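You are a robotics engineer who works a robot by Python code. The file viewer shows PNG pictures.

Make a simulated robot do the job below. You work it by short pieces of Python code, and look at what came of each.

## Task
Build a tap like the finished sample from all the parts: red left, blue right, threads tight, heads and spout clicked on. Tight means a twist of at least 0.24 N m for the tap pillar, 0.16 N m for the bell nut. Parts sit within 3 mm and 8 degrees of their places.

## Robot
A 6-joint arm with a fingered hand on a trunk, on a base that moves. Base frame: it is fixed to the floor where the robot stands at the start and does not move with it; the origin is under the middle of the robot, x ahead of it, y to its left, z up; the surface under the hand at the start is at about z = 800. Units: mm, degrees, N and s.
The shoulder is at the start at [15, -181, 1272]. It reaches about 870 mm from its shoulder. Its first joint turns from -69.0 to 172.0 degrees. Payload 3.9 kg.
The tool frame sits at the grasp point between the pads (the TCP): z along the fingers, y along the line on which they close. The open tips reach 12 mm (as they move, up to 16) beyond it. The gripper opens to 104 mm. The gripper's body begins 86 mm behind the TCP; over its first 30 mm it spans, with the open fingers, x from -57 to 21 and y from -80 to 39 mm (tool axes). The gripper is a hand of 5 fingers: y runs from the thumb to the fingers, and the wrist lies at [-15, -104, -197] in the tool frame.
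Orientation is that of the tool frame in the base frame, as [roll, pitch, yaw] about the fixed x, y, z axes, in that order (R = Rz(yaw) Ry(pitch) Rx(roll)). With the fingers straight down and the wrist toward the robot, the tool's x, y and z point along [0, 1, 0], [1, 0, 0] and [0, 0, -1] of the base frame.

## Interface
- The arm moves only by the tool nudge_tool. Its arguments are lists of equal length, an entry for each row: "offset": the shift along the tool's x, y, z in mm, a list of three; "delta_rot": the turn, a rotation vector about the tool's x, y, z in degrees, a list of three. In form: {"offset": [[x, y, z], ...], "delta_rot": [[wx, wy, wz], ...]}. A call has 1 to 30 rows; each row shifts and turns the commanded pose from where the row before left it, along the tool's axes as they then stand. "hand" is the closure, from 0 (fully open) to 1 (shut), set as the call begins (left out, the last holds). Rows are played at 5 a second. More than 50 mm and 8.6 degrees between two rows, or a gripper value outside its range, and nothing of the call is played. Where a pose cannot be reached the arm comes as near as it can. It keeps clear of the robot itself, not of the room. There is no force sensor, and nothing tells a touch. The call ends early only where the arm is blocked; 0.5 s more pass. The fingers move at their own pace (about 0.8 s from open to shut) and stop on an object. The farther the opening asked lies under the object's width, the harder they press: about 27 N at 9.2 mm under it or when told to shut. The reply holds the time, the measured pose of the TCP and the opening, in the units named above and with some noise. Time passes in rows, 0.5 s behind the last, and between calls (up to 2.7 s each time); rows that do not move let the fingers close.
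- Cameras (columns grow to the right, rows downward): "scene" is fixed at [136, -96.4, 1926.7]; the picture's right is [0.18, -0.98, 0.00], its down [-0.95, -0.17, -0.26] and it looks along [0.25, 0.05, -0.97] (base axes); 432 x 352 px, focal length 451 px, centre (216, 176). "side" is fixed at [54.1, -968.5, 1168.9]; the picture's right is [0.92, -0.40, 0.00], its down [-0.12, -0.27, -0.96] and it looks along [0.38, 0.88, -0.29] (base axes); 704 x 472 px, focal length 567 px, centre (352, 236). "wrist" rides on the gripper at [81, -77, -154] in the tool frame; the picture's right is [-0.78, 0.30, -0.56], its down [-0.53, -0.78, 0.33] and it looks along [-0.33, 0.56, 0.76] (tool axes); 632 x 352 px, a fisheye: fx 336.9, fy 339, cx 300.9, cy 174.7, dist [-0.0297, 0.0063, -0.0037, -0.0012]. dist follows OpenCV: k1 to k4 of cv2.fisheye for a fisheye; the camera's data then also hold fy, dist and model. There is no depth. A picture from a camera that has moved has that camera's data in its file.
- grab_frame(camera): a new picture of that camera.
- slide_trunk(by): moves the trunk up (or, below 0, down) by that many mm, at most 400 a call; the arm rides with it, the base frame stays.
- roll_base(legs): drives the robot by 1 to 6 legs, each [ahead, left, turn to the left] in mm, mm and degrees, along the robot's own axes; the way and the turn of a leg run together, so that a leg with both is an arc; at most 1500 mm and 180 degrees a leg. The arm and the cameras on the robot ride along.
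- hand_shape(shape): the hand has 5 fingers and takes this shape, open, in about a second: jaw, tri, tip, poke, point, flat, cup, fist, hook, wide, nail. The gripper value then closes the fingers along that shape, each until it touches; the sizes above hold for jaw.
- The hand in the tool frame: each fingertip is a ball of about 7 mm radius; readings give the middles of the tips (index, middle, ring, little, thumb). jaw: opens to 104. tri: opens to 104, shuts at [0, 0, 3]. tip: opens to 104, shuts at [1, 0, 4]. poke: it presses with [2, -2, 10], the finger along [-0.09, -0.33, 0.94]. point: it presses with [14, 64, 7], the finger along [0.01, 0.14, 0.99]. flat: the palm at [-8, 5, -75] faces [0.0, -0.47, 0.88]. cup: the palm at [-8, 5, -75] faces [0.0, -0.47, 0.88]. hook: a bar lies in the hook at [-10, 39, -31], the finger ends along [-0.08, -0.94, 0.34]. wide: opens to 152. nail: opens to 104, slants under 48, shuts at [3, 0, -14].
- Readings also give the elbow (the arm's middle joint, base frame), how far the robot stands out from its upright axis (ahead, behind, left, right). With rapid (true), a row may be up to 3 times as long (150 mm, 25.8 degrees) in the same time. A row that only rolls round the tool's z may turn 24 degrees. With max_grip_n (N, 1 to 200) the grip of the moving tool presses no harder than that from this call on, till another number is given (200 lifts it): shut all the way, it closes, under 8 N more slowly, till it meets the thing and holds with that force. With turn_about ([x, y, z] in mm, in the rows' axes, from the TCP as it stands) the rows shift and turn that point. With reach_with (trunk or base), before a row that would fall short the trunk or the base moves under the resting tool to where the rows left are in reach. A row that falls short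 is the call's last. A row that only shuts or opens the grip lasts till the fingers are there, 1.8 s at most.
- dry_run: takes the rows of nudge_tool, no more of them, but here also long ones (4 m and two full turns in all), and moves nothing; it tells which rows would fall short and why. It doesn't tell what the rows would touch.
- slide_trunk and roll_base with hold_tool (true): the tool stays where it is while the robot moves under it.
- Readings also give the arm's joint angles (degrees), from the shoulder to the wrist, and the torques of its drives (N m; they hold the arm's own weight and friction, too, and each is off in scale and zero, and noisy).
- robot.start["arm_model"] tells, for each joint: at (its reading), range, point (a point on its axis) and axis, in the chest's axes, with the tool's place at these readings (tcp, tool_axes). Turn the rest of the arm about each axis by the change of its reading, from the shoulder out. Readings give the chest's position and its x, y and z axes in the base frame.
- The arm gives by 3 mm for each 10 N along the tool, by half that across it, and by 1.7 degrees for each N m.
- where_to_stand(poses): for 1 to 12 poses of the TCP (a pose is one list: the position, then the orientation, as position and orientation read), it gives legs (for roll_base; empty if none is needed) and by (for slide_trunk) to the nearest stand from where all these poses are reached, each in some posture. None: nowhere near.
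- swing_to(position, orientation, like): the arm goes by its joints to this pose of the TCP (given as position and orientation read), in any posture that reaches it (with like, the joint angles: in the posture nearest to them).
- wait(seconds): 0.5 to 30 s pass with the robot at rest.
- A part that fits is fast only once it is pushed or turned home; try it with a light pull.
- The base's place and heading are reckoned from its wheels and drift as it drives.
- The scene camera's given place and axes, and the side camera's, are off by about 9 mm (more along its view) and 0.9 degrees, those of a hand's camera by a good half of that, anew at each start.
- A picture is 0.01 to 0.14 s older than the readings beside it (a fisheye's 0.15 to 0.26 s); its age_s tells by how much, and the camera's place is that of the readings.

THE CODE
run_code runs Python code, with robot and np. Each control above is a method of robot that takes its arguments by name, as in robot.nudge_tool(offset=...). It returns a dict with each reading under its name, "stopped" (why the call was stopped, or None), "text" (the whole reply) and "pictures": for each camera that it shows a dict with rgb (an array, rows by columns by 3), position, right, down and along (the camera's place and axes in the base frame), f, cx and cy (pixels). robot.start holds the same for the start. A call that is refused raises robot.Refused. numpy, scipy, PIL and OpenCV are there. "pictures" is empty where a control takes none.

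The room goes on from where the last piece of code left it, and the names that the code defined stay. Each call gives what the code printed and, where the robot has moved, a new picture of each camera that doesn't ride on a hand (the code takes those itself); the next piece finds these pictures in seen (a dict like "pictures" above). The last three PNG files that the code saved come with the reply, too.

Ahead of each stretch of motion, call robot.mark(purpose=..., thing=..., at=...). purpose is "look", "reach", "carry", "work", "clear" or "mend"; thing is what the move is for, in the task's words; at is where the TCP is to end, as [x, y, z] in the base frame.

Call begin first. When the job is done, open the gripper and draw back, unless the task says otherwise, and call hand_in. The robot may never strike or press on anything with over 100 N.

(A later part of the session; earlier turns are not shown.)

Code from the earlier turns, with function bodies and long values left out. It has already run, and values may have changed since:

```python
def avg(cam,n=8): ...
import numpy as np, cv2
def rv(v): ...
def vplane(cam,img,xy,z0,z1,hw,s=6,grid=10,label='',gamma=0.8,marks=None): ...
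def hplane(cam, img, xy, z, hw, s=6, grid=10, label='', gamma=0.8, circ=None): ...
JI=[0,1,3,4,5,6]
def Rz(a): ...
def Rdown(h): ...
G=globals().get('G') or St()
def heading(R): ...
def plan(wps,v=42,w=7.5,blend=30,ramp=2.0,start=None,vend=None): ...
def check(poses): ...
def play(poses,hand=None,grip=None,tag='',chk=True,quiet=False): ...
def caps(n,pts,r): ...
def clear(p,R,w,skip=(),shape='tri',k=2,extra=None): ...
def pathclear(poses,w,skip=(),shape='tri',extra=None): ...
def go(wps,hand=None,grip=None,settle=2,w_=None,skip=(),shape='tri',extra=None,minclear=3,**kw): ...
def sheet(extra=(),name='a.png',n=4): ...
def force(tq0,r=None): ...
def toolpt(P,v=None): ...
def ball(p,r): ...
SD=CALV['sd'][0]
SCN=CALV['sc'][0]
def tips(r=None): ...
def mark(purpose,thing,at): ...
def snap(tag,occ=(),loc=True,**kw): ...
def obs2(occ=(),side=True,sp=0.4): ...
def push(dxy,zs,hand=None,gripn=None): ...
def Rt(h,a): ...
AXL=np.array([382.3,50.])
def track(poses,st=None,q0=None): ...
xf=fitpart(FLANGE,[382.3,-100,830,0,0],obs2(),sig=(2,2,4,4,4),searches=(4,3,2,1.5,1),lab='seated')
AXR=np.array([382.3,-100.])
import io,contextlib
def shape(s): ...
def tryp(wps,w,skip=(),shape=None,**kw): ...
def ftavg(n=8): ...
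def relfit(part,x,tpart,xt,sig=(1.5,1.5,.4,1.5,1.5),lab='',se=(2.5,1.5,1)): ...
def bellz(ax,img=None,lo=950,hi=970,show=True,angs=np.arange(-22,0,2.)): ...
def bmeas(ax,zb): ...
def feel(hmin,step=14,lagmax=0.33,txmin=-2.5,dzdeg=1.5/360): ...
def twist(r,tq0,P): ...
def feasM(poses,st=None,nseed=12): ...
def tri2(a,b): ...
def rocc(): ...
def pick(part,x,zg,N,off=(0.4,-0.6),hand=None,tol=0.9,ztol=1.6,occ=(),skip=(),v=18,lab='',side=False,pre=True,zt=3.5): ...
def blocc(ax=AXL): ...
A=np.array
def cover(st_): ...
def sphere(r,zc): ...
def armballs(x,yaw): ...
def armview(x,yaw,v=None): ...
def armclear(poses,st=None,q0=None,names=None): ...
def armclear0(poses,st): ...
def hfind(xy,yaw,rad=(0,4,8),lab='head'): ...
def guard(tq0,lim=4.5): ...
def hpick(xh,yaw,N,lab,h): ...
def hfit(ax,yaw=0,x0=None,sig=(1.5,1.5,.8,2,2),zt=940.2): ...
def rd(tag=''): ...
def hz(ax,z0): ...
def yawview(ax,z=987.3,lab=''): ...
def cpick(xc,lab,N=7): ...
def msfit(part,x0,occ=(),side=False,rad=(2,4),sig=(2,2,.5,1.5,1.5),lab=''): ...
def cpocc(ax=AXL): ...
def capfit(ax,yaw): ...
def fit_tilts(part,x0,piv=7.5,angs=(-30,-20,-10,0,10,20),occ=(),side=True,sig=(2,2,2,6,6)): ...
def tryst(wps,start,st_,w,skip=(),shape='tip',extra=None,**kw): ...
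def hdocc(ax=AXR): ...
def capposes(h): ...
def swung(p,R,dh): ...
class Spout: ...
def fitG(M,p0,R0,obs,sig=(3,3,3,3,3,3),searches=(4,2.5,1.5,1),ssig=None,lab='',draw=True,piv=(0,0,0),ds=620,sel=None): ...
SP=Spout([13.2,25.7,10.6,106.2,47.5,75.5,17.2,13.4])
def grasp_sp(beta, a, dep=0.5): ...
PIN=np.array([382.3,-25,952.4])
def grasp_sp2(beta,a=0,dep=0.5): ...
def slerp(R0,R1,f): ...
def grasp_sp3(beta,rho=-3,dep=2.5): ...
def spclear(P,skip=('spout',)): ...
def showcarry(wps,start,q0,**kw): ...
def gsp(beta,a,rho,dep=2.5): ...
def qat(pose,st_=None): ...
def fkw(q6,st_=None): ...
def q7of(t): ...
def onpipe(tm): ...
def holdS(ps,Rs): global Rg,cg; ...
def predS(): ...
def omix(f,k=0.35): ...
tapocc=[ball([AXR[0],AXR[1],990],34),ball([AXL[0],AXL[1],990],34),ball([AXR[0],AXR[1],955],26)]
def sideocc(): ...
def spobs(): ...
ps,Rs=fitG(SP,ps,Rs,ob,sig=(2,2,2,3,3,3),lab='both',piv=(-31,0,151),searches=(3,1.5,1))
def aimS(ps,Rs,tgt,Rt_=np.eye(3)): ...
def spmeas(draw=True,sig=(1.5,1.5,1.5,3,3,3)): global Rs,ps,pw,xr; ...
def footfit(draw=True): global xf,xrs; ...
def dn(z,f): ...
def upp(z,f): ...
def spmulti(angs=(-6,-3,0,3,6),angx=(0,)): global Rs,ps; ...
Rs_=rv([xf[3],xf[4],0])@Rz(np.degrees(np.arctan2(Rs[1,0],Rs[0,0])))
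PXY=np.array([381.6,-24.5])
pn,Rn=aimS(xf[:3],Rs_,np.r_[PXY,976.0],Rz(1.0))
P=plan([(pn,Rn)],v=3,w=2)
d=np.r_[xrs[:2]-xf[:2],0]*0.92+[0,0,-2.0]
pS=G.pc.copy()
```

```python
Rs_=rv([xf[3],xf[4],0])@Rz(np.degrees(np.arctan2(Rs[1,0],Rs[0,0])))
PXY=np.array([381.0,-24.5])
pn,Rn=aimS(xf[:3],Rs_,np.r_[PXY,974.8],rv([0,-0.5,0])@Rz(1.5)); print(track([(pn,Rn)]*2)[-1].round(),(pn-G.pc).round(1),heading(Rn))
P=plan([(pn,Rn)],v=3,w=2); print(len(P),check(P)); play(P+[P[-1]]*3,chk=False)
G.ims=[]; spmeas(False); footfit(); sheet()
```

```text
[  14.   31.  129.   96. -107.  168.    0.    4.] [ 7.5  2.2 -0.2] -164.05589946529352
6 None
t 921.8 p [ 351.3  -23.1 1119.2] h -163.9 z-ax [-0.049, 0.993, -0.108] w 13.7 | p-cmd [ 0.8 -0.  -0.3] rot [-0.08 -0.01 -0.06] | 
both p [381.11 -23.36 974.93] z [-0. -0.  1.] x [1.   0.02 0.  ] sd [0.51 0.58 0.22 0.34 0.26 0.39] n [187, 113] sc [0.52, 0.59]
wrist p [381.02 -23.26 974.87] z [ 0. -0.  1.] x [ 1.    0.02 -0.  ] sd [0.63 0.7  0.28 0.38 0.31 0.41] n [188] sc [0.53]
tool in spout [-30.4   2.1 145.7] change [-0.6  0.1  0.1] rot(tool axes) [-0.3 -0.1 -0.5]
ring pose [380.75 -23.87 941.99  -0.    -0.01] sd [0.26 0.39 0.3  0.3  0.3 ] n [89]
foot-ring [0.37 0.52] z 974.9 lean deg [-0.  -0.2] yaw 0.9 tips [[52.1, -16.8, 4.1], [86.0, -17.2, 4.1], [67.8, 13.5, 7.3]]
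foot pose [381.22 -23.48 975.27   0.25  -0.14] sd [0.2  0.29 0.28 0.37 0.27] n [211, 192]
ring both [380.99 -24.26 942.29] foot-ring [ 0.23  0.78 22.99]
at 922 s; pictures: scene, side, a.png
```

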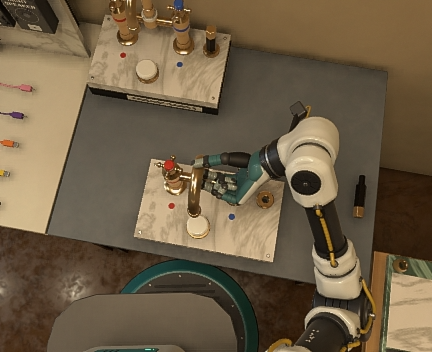

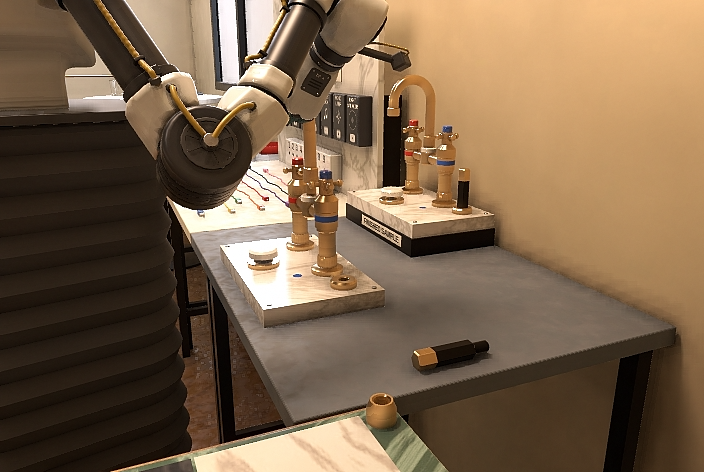

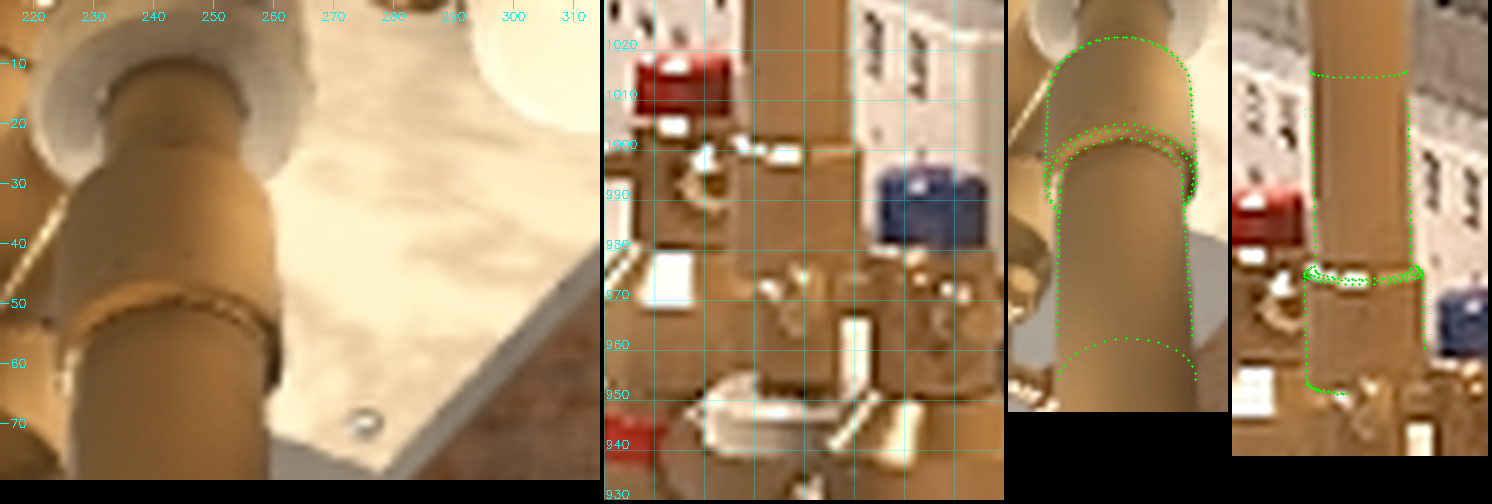

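```python
mark('work','spout',G.pc-[0,0,28])
tq0=np.array(G.r['joint torques']); e0=G.p-G.pc
push([-0.1,-0.7],[1.5,3,5,7.5,10,10])
f=force(tq0)
if f[2]<3.5:
    ax=np.r_[xf[:2],0]; pS=G.pc.copy(); RS=G.Rc.copy()
    def dn(z,f): 
        d=Rz(-0.7*f); return (ax+d@(pS-ax)+np.array([0.6,0,0])*f-[0,0,z],d@RS)
    play([dn(3,.3),dn(6.5,.6),dn(9,1),dn(10.5,1),dn(10.5,1),dn(10.5,1)],chk=False); print('F',force(tq0).round(1),'give',(G.p-G.pc-e0).round(1))
G.ims=[]; spmeas(False); footfit(); sheet()
```

```text
t 923.3 p [ 350.8  -24.8 1109.2] h -163.9 z-ax [-0.049, 0.993, -0.108] w 13.7 | p-cmd [ 0.4 -1.  -0.3] rot [-0.08 -0.01 -0.06] | 
force [ 0.  -0.9  0.4] give [-0.4 -1.   0. ]
t 924.7 p [ 351.1  -21.8 1098.4] h -164.7 z-ax [-0.04, 0.994, -0.106] w 13.9 | p-cmd [ 0.1  1.6 -0.6] rot [ 0.01 -0.01  0.1 ] | 
F [-0.  -1.3  2.8] give [-0.6  1.6 -0.3]
both p [380.9  -24.84 953.18] z [-0.01  0.    1.  ] x [1.   0.   0.01] sd [0.44 0.51 0.21 0.3  0.24 0.38] n [189, 134] sc [0.56, 0.47]
wrist p [380.74 -24.64 953.09] z [-0. -0.  1.] x [1. 0. 0.] sd [0.61 0.7  0.28 0.37 0.3  0.42] n [189] sc [0.58]
tool in spout [-29.9   2.3 146.4] change [0.5 0.2 0.7] rot(tool axes) [ 0.2 -0.4  0.3]
ring pose [380.3  -24.   941.98  -0.03  -0.02] sd [0.21 0.27 0.3  0.29 0.3 ] n [134]
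foot-ring [ 0.61 -0.84] z 953.2 lean deg [-0.4  0.1] yaw 0.2 tips [[55.0, -17.6, 4.3], [81.4, -16.2, 4.1], [67.9, 13.3, 7.8]]
foot pose [381.25 -25.5  954.13  -0.13  -0.41] sd [0.2  0.28 0.3  0.36 0.28] n [217, 174]
ring both [380.49 -24.26 942.37] foot-ring [ 0.76 -1.23  1.76]
at 925 s; pictures: scene, side, a.png
```

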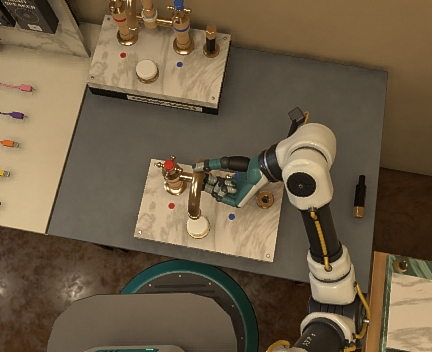

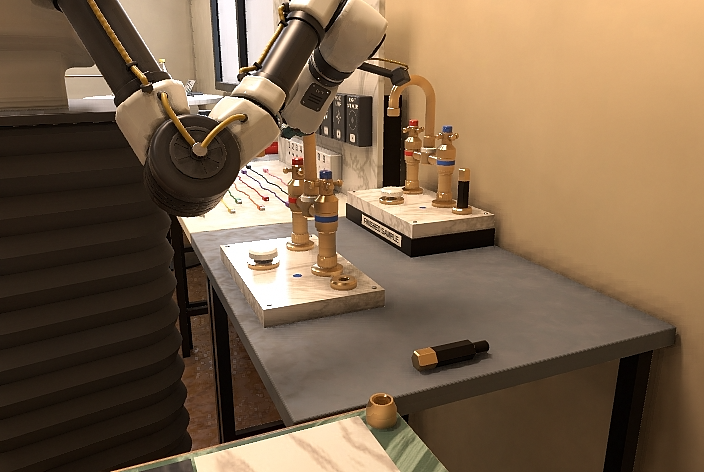

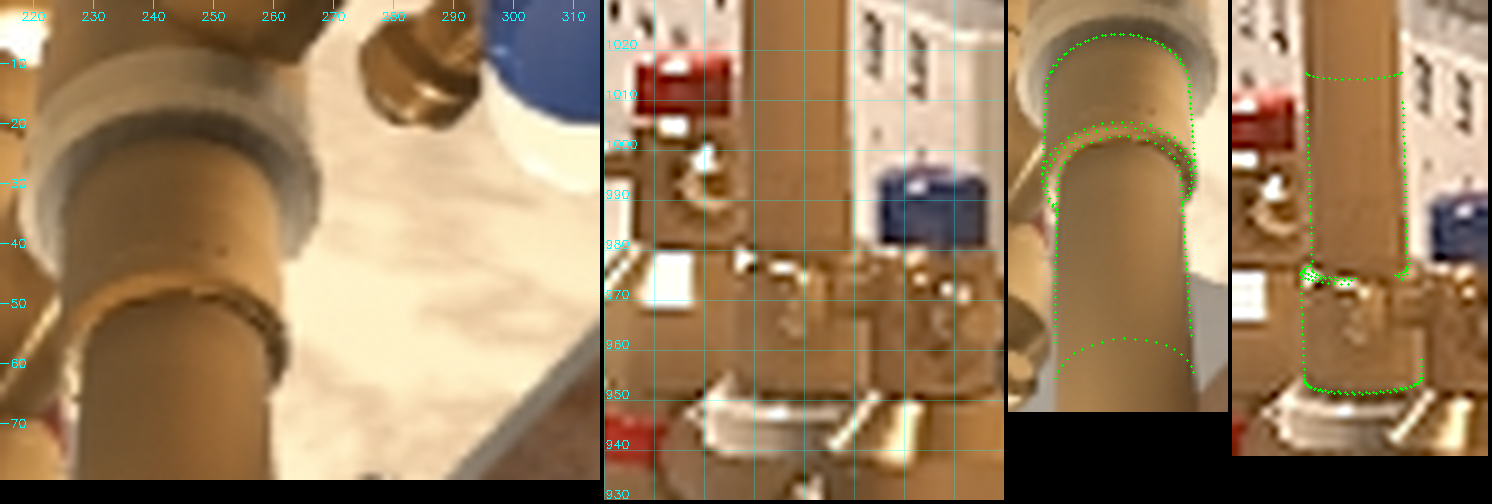

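```python
p0=G.pc.copy()+[0.8,-0.5,0]
def quick():
    G.ims=[]
    with contextlib.redirect_stdout(io.StringIO()): spmeas(False); footfit(False)
    print('   foot',xf.round(2),'foot-ring',(xf[:3]-xrs[:3]-[0,0,10]).round(2),'whole z %.2f'%ps[2],'thumb depth %.1f'%onpipe((tips()-ps)@Rs)[4,2])
for zs in ([1.5,3,3],[4.5,6,6],[7.5,9.5,9.5]):
    play([(p0-[0,0,z],G.Rc) for z in zs],chk=False,quiet=True); f=rd('press'); quick()
    if f[2]>15: break
sheet()
```

```text
press cmd dz -3.0 z 1097.8 F [-0.4 -3.   6.7] give [-0.6 -0.7  2.1] [[7.7, 13.1, 5.2], [-1.2, -17.2, 2.6]]
   foot [381.27 -25.14 952.22   0.58   0.21] foot-ring [ 0.05 -0.76  0.01] whole z 952.00 thumb depth 6.9
press cmd dz -6.0 z 1096.8 F [-1.2 -5.4 14.2] give [-0.5 -0.1  4.1] [[8.4, 12.4, 3.6], [-0.1, -18.4, 2.3]]
   foot [381.11 -25.43 952.03   0.69   0.29] foot-ring [-0.01 -0.94 -0.23] whole z 951.86 thumb depth 7.1
press cmd dz -9.5 z 1094.6 F [-0.4 -4.3 16. ] give [ 0.5 -0.2  5.4] [[7.8, 10.5, 3.1], [-0.8, -19.1, 3.2]]
   foot [380.92 -25.03 952.38   0.71   0.42] foot-ring [-0.   -1.16  0.11] whole z 951.70 thumb depth 8.4
at 927 s; pictures: scene, side, a.png
```

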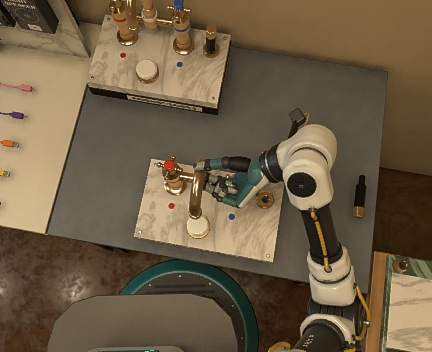

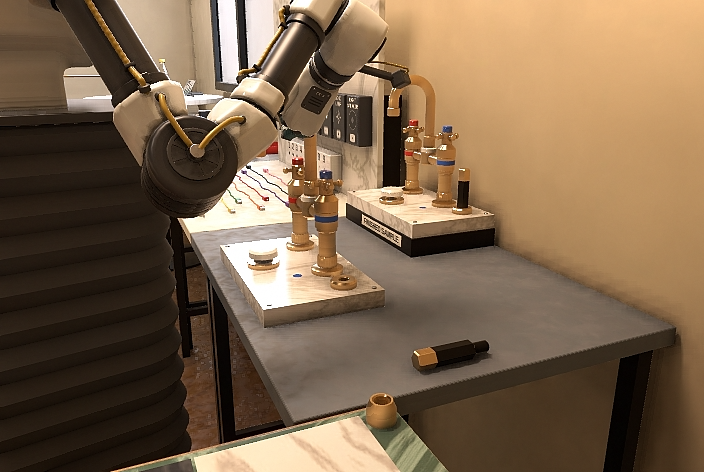

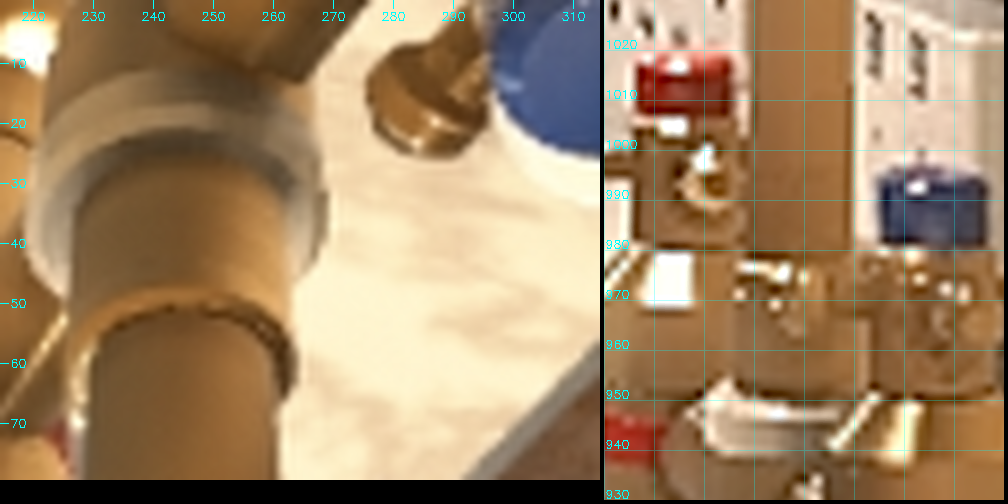

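```python
play([(p0+[0,0,z],G.Rc) for z in (-7,-4,-2,-1,-1)],chk=False,quiet=True); f=rd('ease'); z=-1
for k in range(3):
    if f[2]<-2.0: break
    z+=float(np.clip((f[2]+3.0)/2.4,0.8,2.2)); play([(p0+[0,0,z],G.Rc)]*2,chk=False,quiet=True); f=rd('pull')
quick(); sheet()
```

```text
ease cmd dz -1.0 z 1097.7 F [ 0.3 -1.6 -0.6] give [-0.6  0.3  0. ] [[8.0, 13.9, 3.7], [-0.3, -16.4, 1.3]]
pull cmd dz 0.0 z 1097.9 F [ 1.2 -2.8 -0.7] give [-0.7  0.3 -0.8] [[8.0, 13.9, 3.7], [-0.3, -16.4, 1.3]]
pull cmd dz 1.0 z 1100.3 F [ 1.8 -0.7 -5.5] give [0.7 0.8 0.6] [[8.0, 13.8, 4.2], [0.2, -16.2, 2.3]]
   foot [381.01 -25.23 952.82   0.85   0.28] foot-ring [ 0.27 -1.36  0.47] whole z 952.48 thumb depth 8.0
at 929 s; pictures: scene, side, a.png
```

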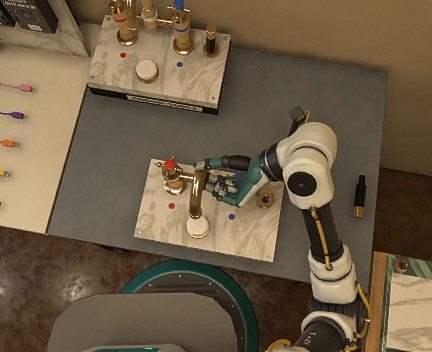

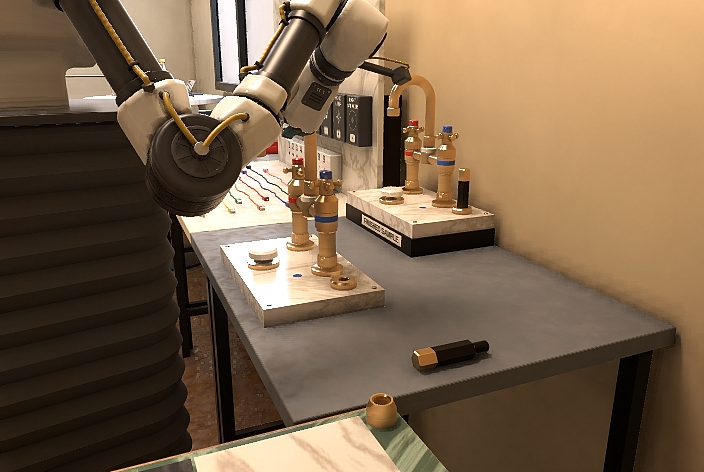

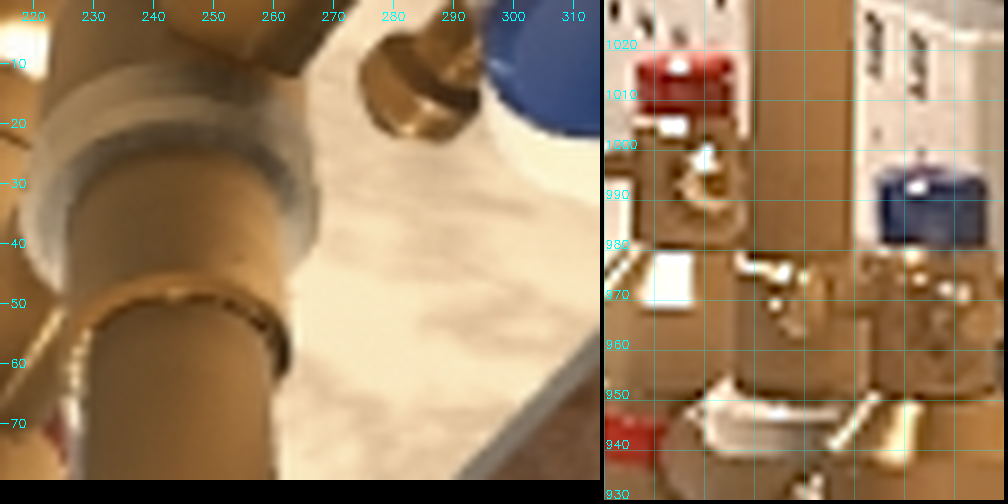

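```python
play([(p0+[0,0,z],G.Rc) for z in (-1,-2.5,-2.5)],chk=False,quiet=True); rd('ease')
p1=G.pc.copy(); mark('clear','spout',p1+[0,-50,0])
PP=[(p1+[0,-y,0],G.Rc) for y in (0,0,0,4,14,30,44,50)]
print(track(PP).round()[-1],min(armclear(PP)),pathclear(PP,40,(),'tri'))
play(PP+[PP[-1]]*2,hand=1-40/104,chk=False)
ps0,Rs0=np.r_[381,-24.8,952.2],np.eye(3)
snap('spout',[SP.balls(ps0,Rs0)]+tapocc); ob=spobs()
G.ims=[]; ps,Rs=fitG(SP,ps0,Rs0,ob,sig=(2,2,2,2,2,4),lab='both',piv=(0,0,0),searches=(5,3,1.5,1))
print('lean',np.degrees(Rs[:2,2]).round(2),'yaw %.1f'%np.degrees(np.arctan2(Rs[1,0],Rs[0,0])))
bellz(AXL,show=False); bellz(AXR,show=False); G.ims.append(vplane(SD,G.sd['rgb'],PIN[:2],860,1030,60,s=4)); G.ims.append(G.v['rgb']); sheet()
```

```text
ease cmd dz -2.5 z 1098.6 F [ 1.3 -4.6  5.9] give [-0.1  0.6  2.4] [[8.0, 13.8, 4.2], [0.2, -16.2, 2.3]]
[  8.  46. 126. 103. -95. 158.   0.  14.] (154, 'headR.p', 8) [(43.1, 'headR.p'), (48.6, 'headR.i'), (62.1, 'cartB.i')]
t 932.8 p [ 351.   -75.7 1097.2] h -164.5 z-ax [-0.041, 0.993, -0.108] w 41.2 | p-cmd [-0.8 -1.8  0.7] rot [-0.08  0.09  0.14] | 
locate d [-0.4  -0.05 -0.75  0.01 -0.01  0.1 ] n 94 e 0.15 sd [0.69 0.86 0.71]
tool W [ 349.96  -73.76 1097.05] -cmd [-1.9  0.1  0.6]
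both p [381.27 -24.44 952.1 ] z [ 0.01 -0.02  1.  ] x [ 1.   -0.   -0.01] sd [0.26 0.44 0.23 0.38 0.22 0.41] n [206, 155] sc [0.53, 0.75]
lean [ 0.34 -1.02] yaw -0.0
shoulder z 958.2 -> bottom 940.2 (grad 18.5)
shoulder z 958.2 -> bottom 940.2 (grad 12.8)
at 933 s; pictures: scene, side, a.png
```

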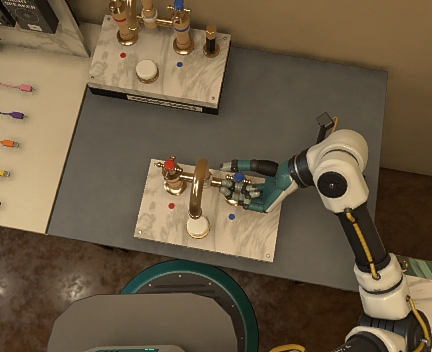

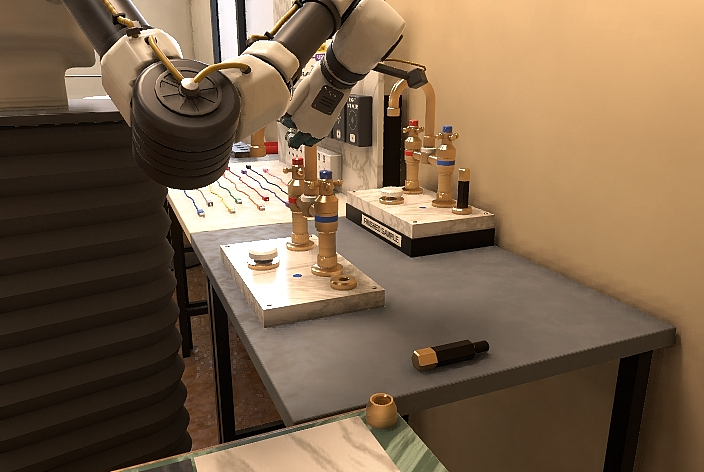

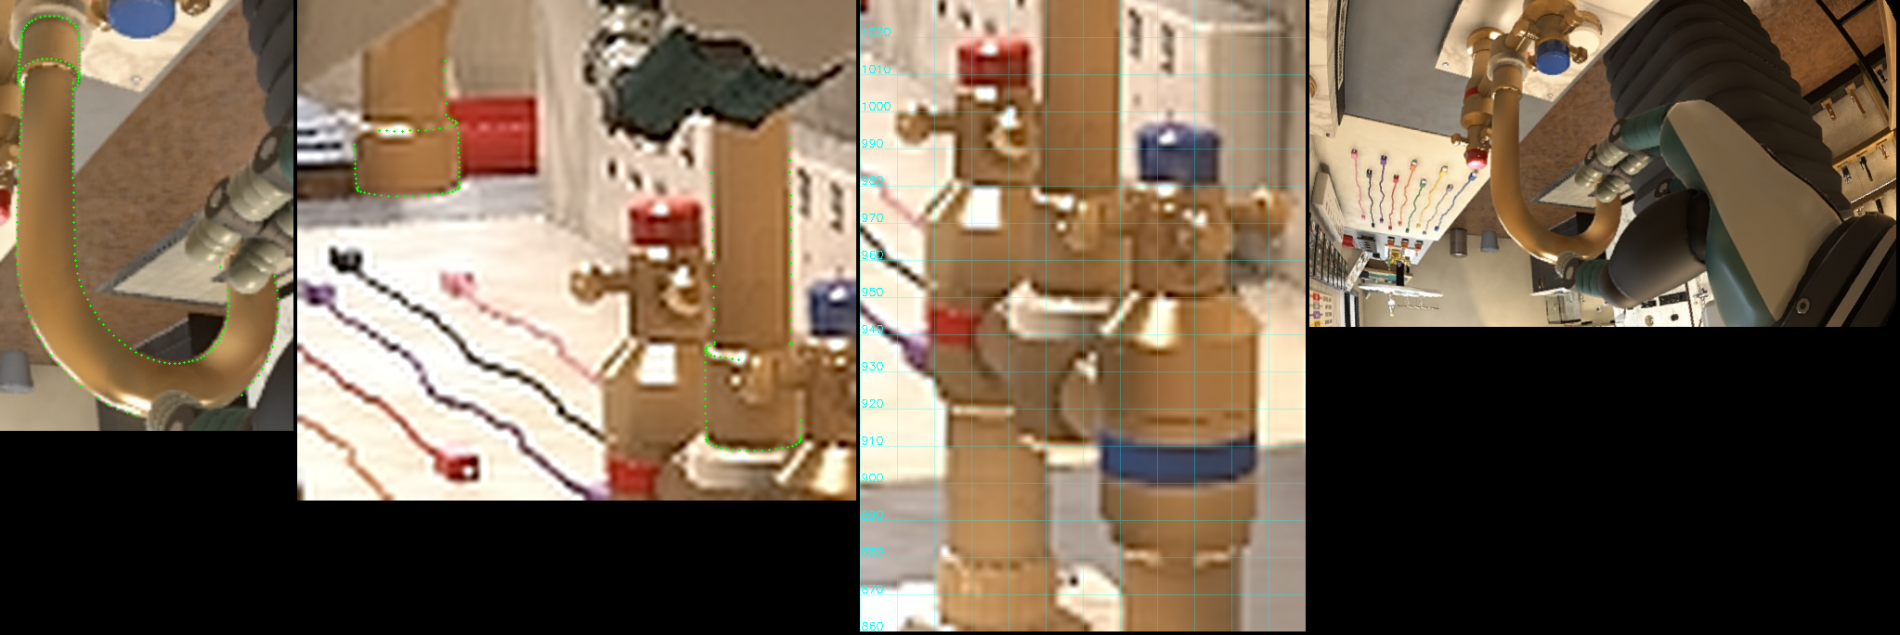

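```python
Bsp=SP.balls(A([381.3,-24.6,952.1]),np.eye(3)); caps('spout.i',Bsp[:-5,:3],13.5); caps('spout.o',Bsp[-2:,:3],15)
class Spray:
    names=['Rh','Rb','Lh','Lb','rt','Lt']
    def __init__(s,v): s.v=np.array(v,float)
    def pts(s,c):
        Rh,Rb,Lh,Lb,rt,Lt=s.v; Ls=[];Ts=[]; a=np.arange(7)*np.pi/3; U=np.c_[np.cos(a),np.sin(a),0*a]; ez=np.array([0,0,1.])
        for R_,z0,z1,n in ((Rb,Lt,Lt+Lb,18),(Rh,Lt+Lb,Lt+Lb+Lh,9)):
            for k in range(6):
                Ls.append(U[k]*R_+np.linspace(z0+2,z1-2,n)[:,None]*ez); Ts.append(np.tile(ez,(n,1)))
        for R_,z in ((Rb,Lt),(Rh,Lt+Lb),(Rh-.4,Lt+Lb+Lh-.4)):
            for k in range(6):
                f=np.linspace(.15,.85,4)[:,None]; Ls.append((U[k]*(1-f)+U[k+1]*f)*R_+z*ez); Ts.append(np.tile(U[k+1]-U[k],(4,1)))
        v=c*[1,1,0]; d=np.linalg.norm(v); v=v/d; n=np.cross(ez,v); k=min(rt/d,.99)
        for sg in (1,-1): Ls.append(rt*(k*v+sg*np.sqrt(1-k*k)*n)+np.linspace(2,Lt-1.5,12)[:,None]*ez); Ts.append(np.tile(ez,(12,1)))
        a=np.linspace(0,2*np.pi,24,endpoint=False); Ls.append(np.c_[(rt-.3)*np.cos(a),(rt-.3)*np.sin(a),np.full(24,.3)]); Ts.append(np.c_[-np.sin(a),np.cos(a),0*a])
        return np.concatenate(Ls),np.concatenate(Ts)
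    def sdf(s,P):
        Rh,Rb,Lh,Lb,rt,Lt=s.v; x,y,z=np.abs(P[...,0]),np.abs(P[...,1]),P[...,2]; hx=np.maximum(y,x*.866+y*.5)
        sl=lambda d,z0,z1: np.maximum(d,np.maximum(z0-z,z-z1))
        return np.minimum.reduce([sl(np.hypot(x,y)-rt,0,Lt+2),sl(hx-Rb*.866,Lt,Lt+Lb+1),sl(hx-Rh*.866,Lt+Lb,Lt+Lb+Lh)])
    def vis(s,P,c):
        d=c-P; d/=np.linalg.norm(d,axis=1)[:,None]; t=np.r_[np.arange(1,30,1.),np.arange(30,140,3.)]
        return s.sdf(P[:,None]+d[:,None]*t[None,:,None]).min(1)>-0.55
    def balls(s,p,R):
        B=np.array([[0,0,z,9] for z in (4,12,20)]+[[0,0,z,14.5] for z in np.arange(32,106,8)],float); return np.c_[p+B[:,:3]@R.T,B[:,3]]
SY=Spray([13.4,13,26,58,7.8,26])
Ry0=np.array([[0,0,-1],[1,0,0],[0,-1,0]],float)
sd=avg('side',8); sc=avg('scene',8); G.ims=[]
py,Ry,m=fitG(SY,A([495,-409.7,811.5]),Ry0,[(SD,sd['rgb'],[],0.4),(SCN,sc['rgb'],[],0.4)],sig=(4,3,.4,.5,.3,2),ssig=[.6,.6,1.5,1.5,.6,1.5],lab='spray',piv=(0,0,55))
pz,Rz_,m2=fitG(SY,A([741.7,26.4,856]),np.eye(3),[(SD,sd['rgb'],[ball([741.7,26.4,868],16)],0.4)],sig=(1.5,1.5,2,.2,.2,10),ssig=[.6,.6,1.5,1.5,.1,.1],lab='sample',piv=(0,0,55),sel=lambda L:L[:,2]>27)
G.ims.append(vplane(SD,sd['rgb'],(741.7,26.4),860,980,30,s=5)); G.ims.append(hplane(SCN,sc['rgb'],(741.7,26.4),966,25,s=10))
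sheet(n=3)
for h in (0,60,120):
    pp=[(A([381.7,-173.6,z]),Rdown(h)) for z in (914,945,960)]; m_,q_=feasM(pp); print(h,m_.round(),[clear(p,R,30,('holder',),'tip',1) for p,R in pp[:2]],armclear(pp[:1],None,q_[0]))
print(feasM([(A(p),Rdown(90)) for p in ([396,-410,815],[396,-410,850],[425,-410,875],[495,-410,900],[480,-380,950],[430,-280,960])])[0].round())
```

```text
spray p [ 494.12 -409.76  811.53] z [-1.  0. -0.] x [ 0.  1. -0.] sd [0.69 0.42 0.27 0.48 0.25 0.48] n [189, 94] sc [0.7, 0.31]
  shape {'Rh': np.float64(13.33), 'Rb': np.float64(13.16), 'Lh': np.float64(26.37), 'Lb': np.float64(57.83), 'rt': np.float64(7.28), 'Lt': np.float64(25.96)}
sample p [742.92  25.64 856.5 ] z [ 0. -0.  1.] x [ 1.   -0.07 -0.  ] sd [0.87 1.24 1.34 0.2  0.19 1.78] n [175] sc [0.71]
  shape {'Rh': np.float64(13.27), 'Rb': np.float64(13.08), 'Lh': np.float64(25.42), 'Lb': np.float64(58.28), 'rt': np.float64(7.8), 'Lt': np.float64(26.0)}
0 [3. 4. 4.] [[(26.9, 'headR.i')], [(28.0, 'spout.i')]] [(90, 'spout.i', 3)]
60 [22. 18. 16.] [[(4.7, 'headR.i')], [(2.5, 'headR.i')]] [(124, 'headR.i', 22)]
120 [-30. -30. -30.] [[(-3.5, 'headR.i')], [(2.2, 'headR.i')]] [(114, 'headR.i', -121)]
[27. 24. 22.  5. 14. 24.]
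at 933 s; pictures: a.png
```

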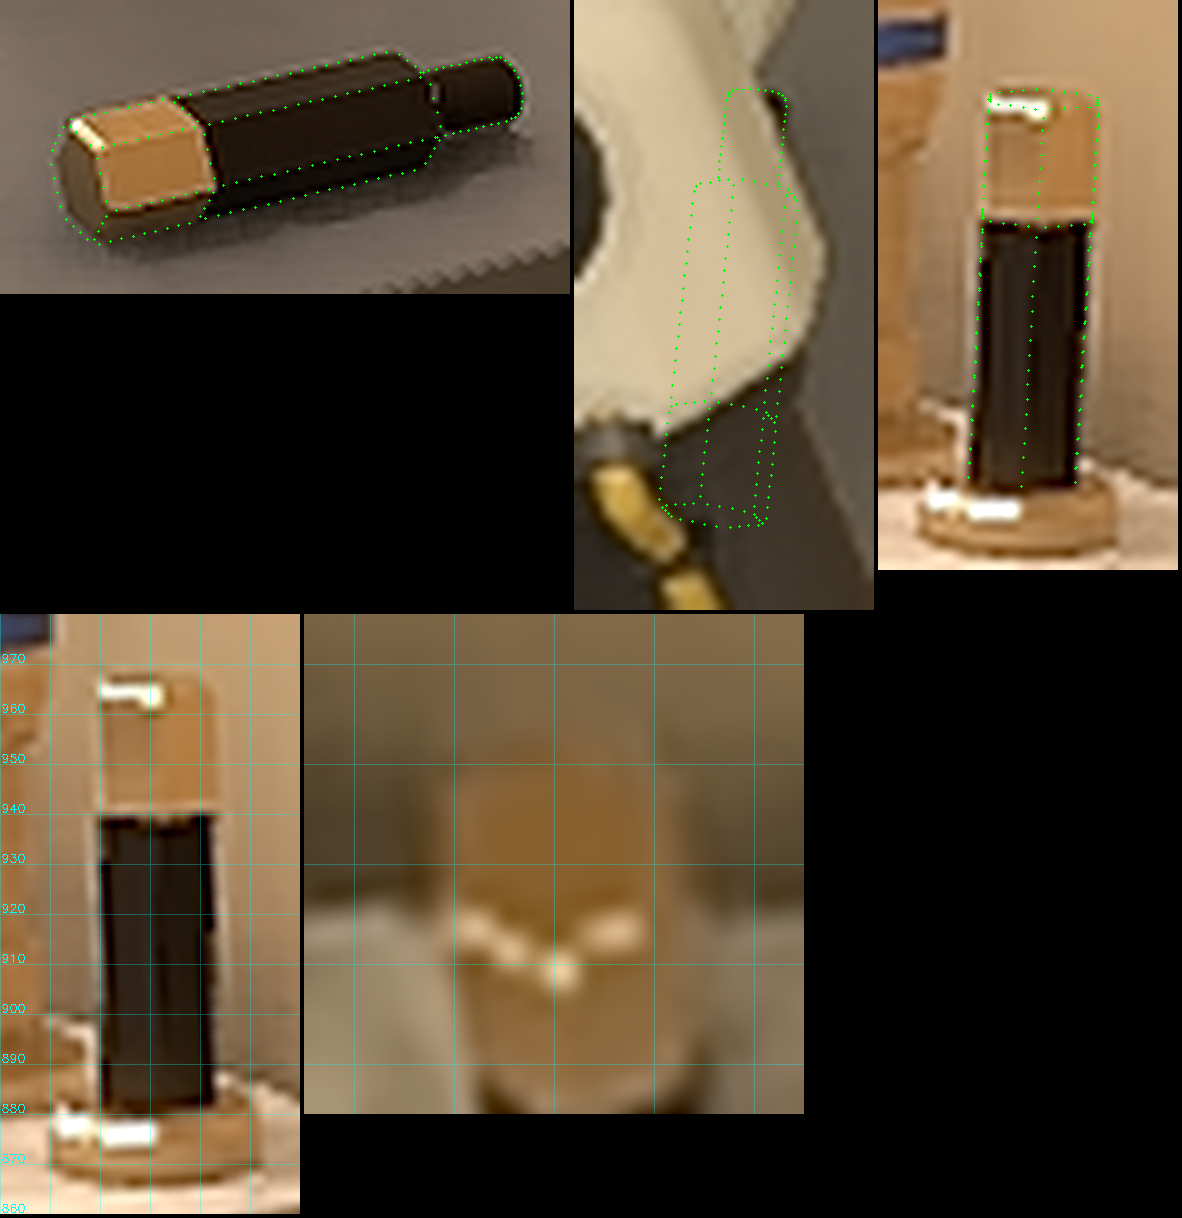

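```python
SY=Spray([13.3,13.1,26,58,7.5,26])
def pr(lab,poses,w=30,skip=('spray','table','holder')):
    m_,q_=feasM(poses,nseed=8)
    for (p,R),m1,q1 in zip(poses,m_,q_): print(lab,np.round(p),'m%d'%m1,q1[JI].round(),clear(p,R,w,skip,'tip',1),armclear([(p,R)],None,q1)[0][:2])
for a in (0,-10): pr('h0 a%d'%a,[(A([381.7,-173.6,z]),Rt(0,a)) for z in (914,950)])
for a in (0,10): pr('h-90 a%d'%a,[(A(p),Rt(-90,a)) for p in ([396,-410,815],[396,-410,860],[425,-410,880],[495,-410,902])])
pr('mid',[(A([470,-370,950]),Rt(-60,-5)),(A([420,-280,965]),Rt(-25,-10))])
```

```text
h0 a0 [ 382. -174.  914.] m3 [-11.   0. 125.  -7. -77.  11.] [(26.9, 'headR.i')] (90, 'spout.i')
h0 a0 [ 382. -174.  950.] m3 [ -9.   0. 130.  -7. -85.  10.] [(29.1, 'spout.i')] (97, 'spout.i')
h0 a-10 [ 382. -174.  914.] m13 [-15.  11. 127.   8. -73.  22.] [(42.4, 'headR.i')] (110, 'headR.i')
h0 a-10 [ 382. -174.  950.] m12 [-13.  13. 132.   9. -80.  24.] [(46.7, 'bellR.i')] (128, 'spout.i')
h-90 a0 [ 396 -410  815] m24 [  0.  22.  84. -14. -91. 101.] [(61.0, 'nbtable')] (114, 'headR.i')
h-90 a0 [ 396 -410  860] m16 [ -1.  25.  92. -11. -98.  99.] [(96.7, 'nbboard')] (124, 'headR.i')
h-90 a0 [ 425 -410  880] m15 [   5.   25.   89.  -12. -100.   96.] [(124.2, 'nbcup')] (129, 'headR.i')
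h-90 a0 [ 495 -410  902] m17 [ 20.  22.  73. -16. -97.  91.] [(177.0, 'headR.i')] (123, 'headR.i')
h-90 a10 [ 396 -410  815] m18 [  7.  21.  75. -15. -97.  93.] [(70.0, 'nbtable')] (110, 'headR.i')
h-90 a10 [ 396 -410  860] m10 [   6.   23.   84.  -13. -104.   91.] [(96.3, 'nbtable')] (121, 'headR.i')
h-90 a10 [ 425 -410  880] m9 [  12.   23.   80.  -14. -105.   88.] [(130.5, 'nbtable')] (124, 'headR.i')
h-90 a10 [ 495 -410  902] m14 [  28.   21.   62.  -19. -100.   85.] [(177.0, 'wall')] (115, 'headR.i')
mid [ 470 -370  950] m23 [  3.  29. 104.  -5. -92.  75.] [(171.1, 'plate')] (158, 'headR.i')
mid [ 420 -280  965] m17 [-15.  36. 126.  10. -77.  60.] [(131.4, 'headR.i')] (169, 'headR.i')
at 933 s; pictures: none, as the robot has not moved
```

```python
Rk=Rt(-90,-10); pkS=A([384+12,-409.7,811.5])-Rk@np.array([0.4,-0.4,3.5]); print(pkS)
pre=(pkS+[0,0,55],Rk); m_,q_=feasM([pre]); qB=q_[0][JI]; qN=np.array(G.r['joint angles'])[JI]; print(qN,qB.round())
mid=[fkw(qN+(qB-qN)*f) for f in (.25,.5,.75)]; print([m[0].round() for m in mid])
wps=[(A([355,-150,1095]),slerp(G.Rc,mid[0][1],.35)),(A([375,-240,1050]),mid[0][1]),(A([395,-320,985]),mid[1][1]),(A([398,-385,920]),mid[2][1]),pre]
P=tryp(wps,40,(),'tri'); print(min(armclear(P)),[clear(p,R,40,(),'tri',1)[0][0] for p,R in P]); print(check(P))
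```

```text
[ 395.   -410.1   814.88]
[  7.6  46.8 126.  104.  -95.2 157.8] [ -8.  27. 100. -11. -92. 108.]
[array([ 421., -143., 1014.]), array([ 449., -234.,  939.]), array([ 436., -330.,  888.])]
17 q2 [ 49.  60.  78. 107.  96.  87.  87.  81.  78.  72.  86.  95. 106. 115. 123. 128. 129.] 
margin [ 15.  15.  -3. -32. -21. -12. -12.  -6.  -3.   3. -11. -20. -31. -40. -48. -53. -54.] err 105.1
[(28.7, 'spout.i'), (39.8, 'spray'), (43.7, 'headR.p')]
(147, 'headR.i', -54) [35.3, 48.7, 62.7, 76.5, 99.3, 123.5, 134.9, 147.6, 127.2, 105.7, 86.9, 72.6, 61.8, 53.0, 45.6, 41.1, 39.8]
row 4, 5, 6, 7, 8, 14, 15, 16 (row 4: the arm can't take that pose from this posture; short by 9.0 mm and 1.0 degrees; another posture of the arm reaches the last pose; with reach_with the robot looks for a place from which the rows are in reach)
at 933 s; pictures: scene, side
```

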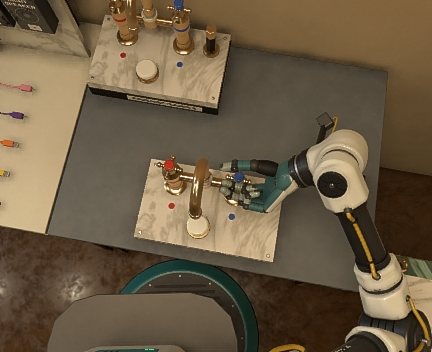

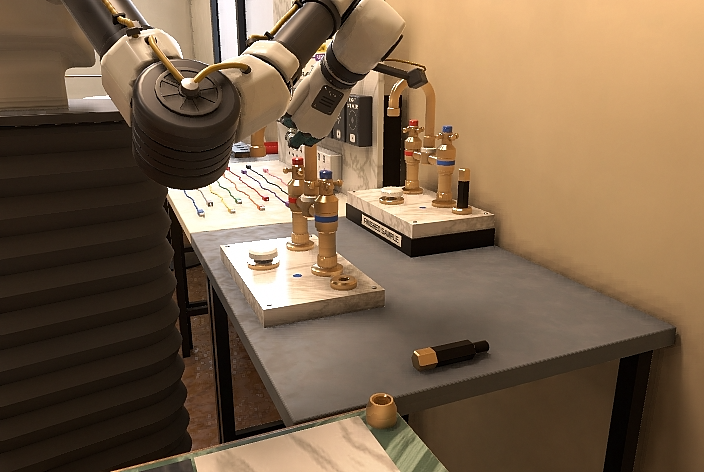

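```python
w0=(A([378,-125,1088]),slerp(G.Rc,mid[0][1],.2)); q1=track([w0]*2)[-1][:6]; print(q1.round())
mid2=[fkw(q1+(qB-q1)*f) for f in (.2,.4,.6,.8)]; print([m[0].round() for m in mid2])
wps=[w0]+mid2+[pre]
P=tryp(wps,40,(),'tri'); print(min(armclear(P)),[clear(p,R,40,(),'tri',1)[0][0] for p,R in P]); print(check(P))
```

```text
[  6.  55. 120. 106. -92. 150.]
[array([ 425., -175., 1020.]), array([ 449., -236.,  960.]), array([ 449., -301.,  912.]), array([ 429., -362.,  881.])]
16 q2 [48. 53. 54. 52. 49. 47. 45. 42. 40. 38. 36. 33. 31. 29. 28. 27.] 
margin [16. 20. 21. 23. 23. 23. 23. 22. 22. 22. 22. 22. 22. 22. 22. 23.] err 0.0
[(28.6, 'spout.i'), (31.2, 'headR.p'), (31.7, 'headR.i')]
(129, 'headR.i', 23) [34.9, 36.4, 33.4, 32.9, 54.8, 74.2, 96.4, 97.4, 88.6, 76.0, 56.2, 40.3, 35.0, 34.3, 37.8, 39.8]
None
at 933 s; pictures: scene, side
```

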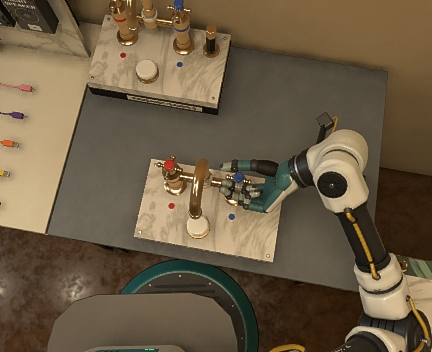

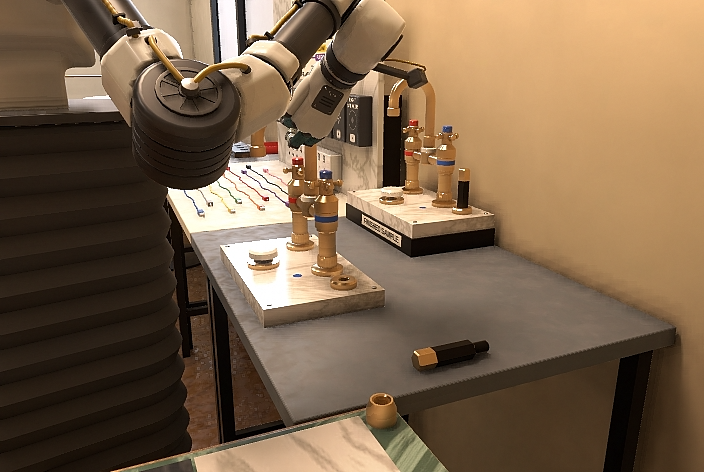

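```python
mark('reach','spray',pkS)
wps[-1]=(pkS+[0,0,45],Rk)
go(wps,shape='tri',settle=1)
shape('tip')
snap('spray',[SY.balls(py,Ry)]); ob=obs2((),True); G.ims=[]
py,Ry=fitG(SY,A([494.1,-409.7,811.5]),Ry0,ob[:1],sig=(4,3,.3,.5,.3,2),lab='spray wrist',piv=(0,0,55))
fitG(SY,py,Ry,ob,sig=(4,3,.6,.5,.3,2),lab='spray both',piv=(0,0,55)); G.ims.append(G.v['rgb']); print(G.r['fingertips']); sheet(n=2)
```

```text
clear [(28.0, 'spray'), (28.8, 'spout.i'), (30.9, 'headR.p')] 16
t 937.0 p [ 397.  -408.9  859.9] h -90.1 z-ax [0.172, 0.001, -0.985] w 41.2 | p-cmd [ 2.   1.2 -0. ] rot [ 0.1   0.1  -0.07] | 
t 937.9 p [ 397.1 -408.8  860. ] h -90.1 z-ax [0.172, 0.001, -0.985] w 92.8 | p-cmd [2.1 1.3 0.1] rot [ 0.1   0.1  -0.07] | 
locate d [0. 0. 0. 0. 0. 0.] n 0 e nan sd [1.3 1.3 1.3]
tool W [ 398.69 -409.21  860.6 ] -cmd [3.7 0.9 0.7]
spray wrist p [ 494.89 -408.5   811.54] z [-1.    0.01 -0.  ] x [ 0.01  1.   -0.  ] sd [0.2  0.14 0.28 0.46 0.29 0.2 ] n [181] sc [0.45]
spray both p [ 494.88 -408.7   810.92] z [-1.    0.01 -0.  ] x [ 0.01  1.   -0.  ] sd [0.17 0.11 0.17 0.44 0.21 0.17] n [182, 172] sc [0.46, 0.66]
[[1.5, 57.6, 2.4], [-9.1, -3.3, -44.5], [-25.1, -7.4, -55.7], [-35.6, -8.1, -62.3], [0.3, -59.2, 2.1]]
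at 938 s; pictures: scene, side, a.png
```

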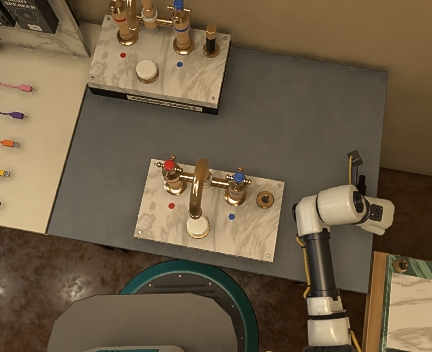

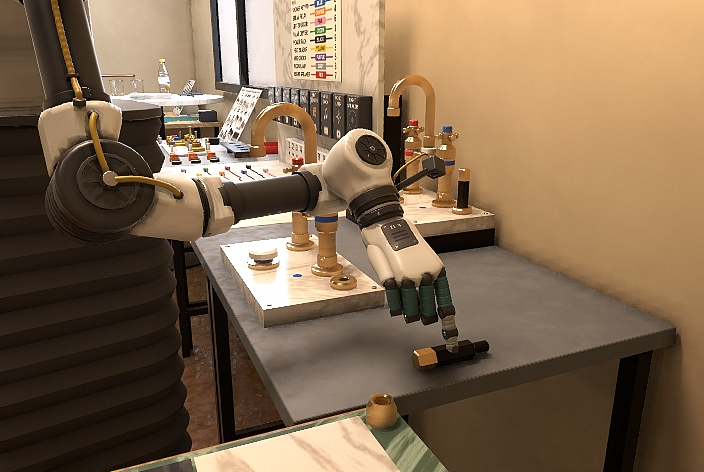

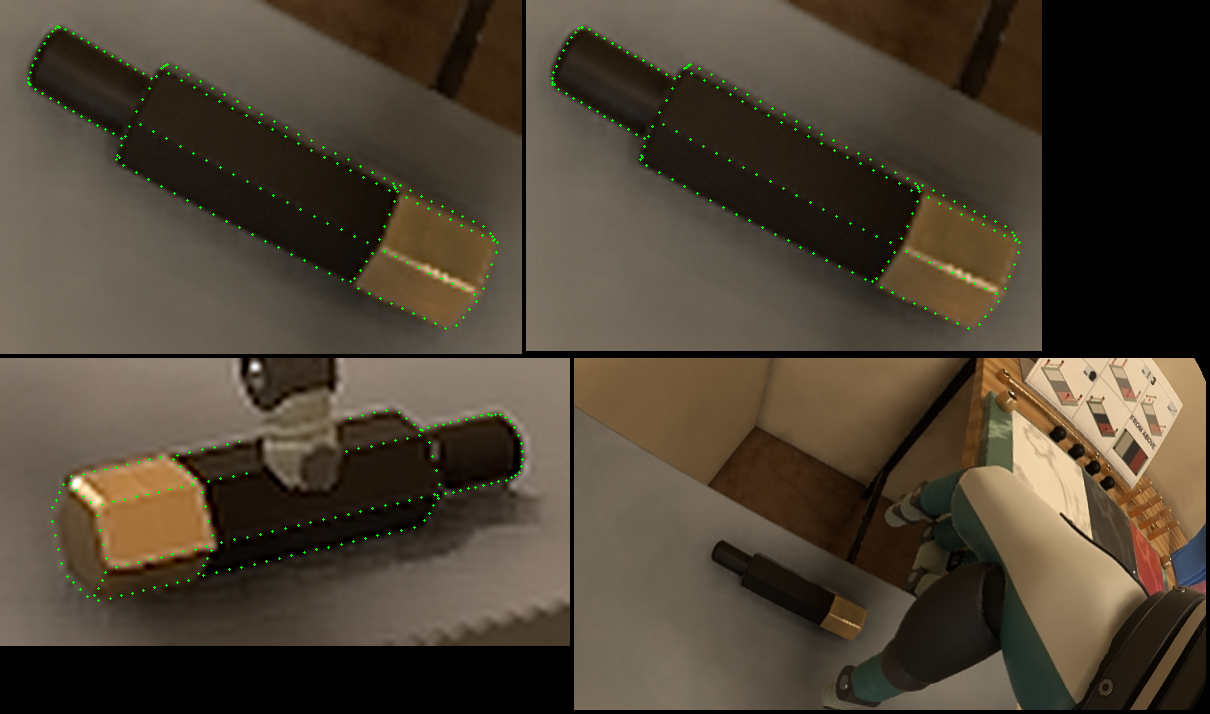

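```python
tg=np.array([0.5,-0.4,3.5]); gp=np.array([0,0,98.])
w=G.Rc@(toolpt(py+Ry@gp)-tg); print(w)
tq0=np.array(G.r['joint torques'])
go([(G.pc+w*[1,1,0.45],G.Rc),(G.pc+w,G.Rc)],hand=1-40/104,skip=('spray','table'),v=14,blend=6,settle=2,shape='tip',minclear=0)
guard(tq0)
def spyfit(side=False,sig=(4,3,1.2,.5,.3,1),searches=(4,2.5,1.5,1),piv=(0,0,55),occ=()):
    global py,Ry
    py,Ry=fitG(SY,py,Ry,obs2(occ,side),sig=sig,lab='spray',piv=piv,searches=searches); print('tips in spray',((tips()[[0,4]]-py)@Ry).round(1).tolist(),'z',tips()[[0,4],2].round(1))
snap('spray',loc=False); G.ims=[]; spyfit(); print(force(tq0).round(1)); G.ims.append(vplane(SD,G.sd['rgb'],(py+Ry@gp)[:2],790,850,45,s=6)); sheet()
```

```text
[ -2.92   1.09 -45.75]
clear [(50.4, 'nbtable'), (65.7, 'nbboard'), (74.2, 'nbcup')] 6
t 940.0 p [ 394.5 -406.4  814.1] h -90.1 z-ax [0.172, 0.003, -0.985] w 39.3 | p-cmd [ 2.4  2.6 -0.1] rot [ 0.2   0.1  -0.15] | 
tool W [ 394.89 -406.48  814.24] -cmd [2.8 2.5 0.1]
spray p [ 493.99 -408.29  812.02] z [-1.    0.04 -0.  ] x [0.04 1.   0.  ] sd [0.16 0.24 0.47 0.42 0.29 0.21] n [185] sc [0.44]
tips in spray [[-28.8, 1.3, 95.9], [24.9, 0.6, 98.7]] z [810.5 811.3]
[ 0.7 -1.3 -0.9]
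at 940 s; pictures: scene, side, a.png
```

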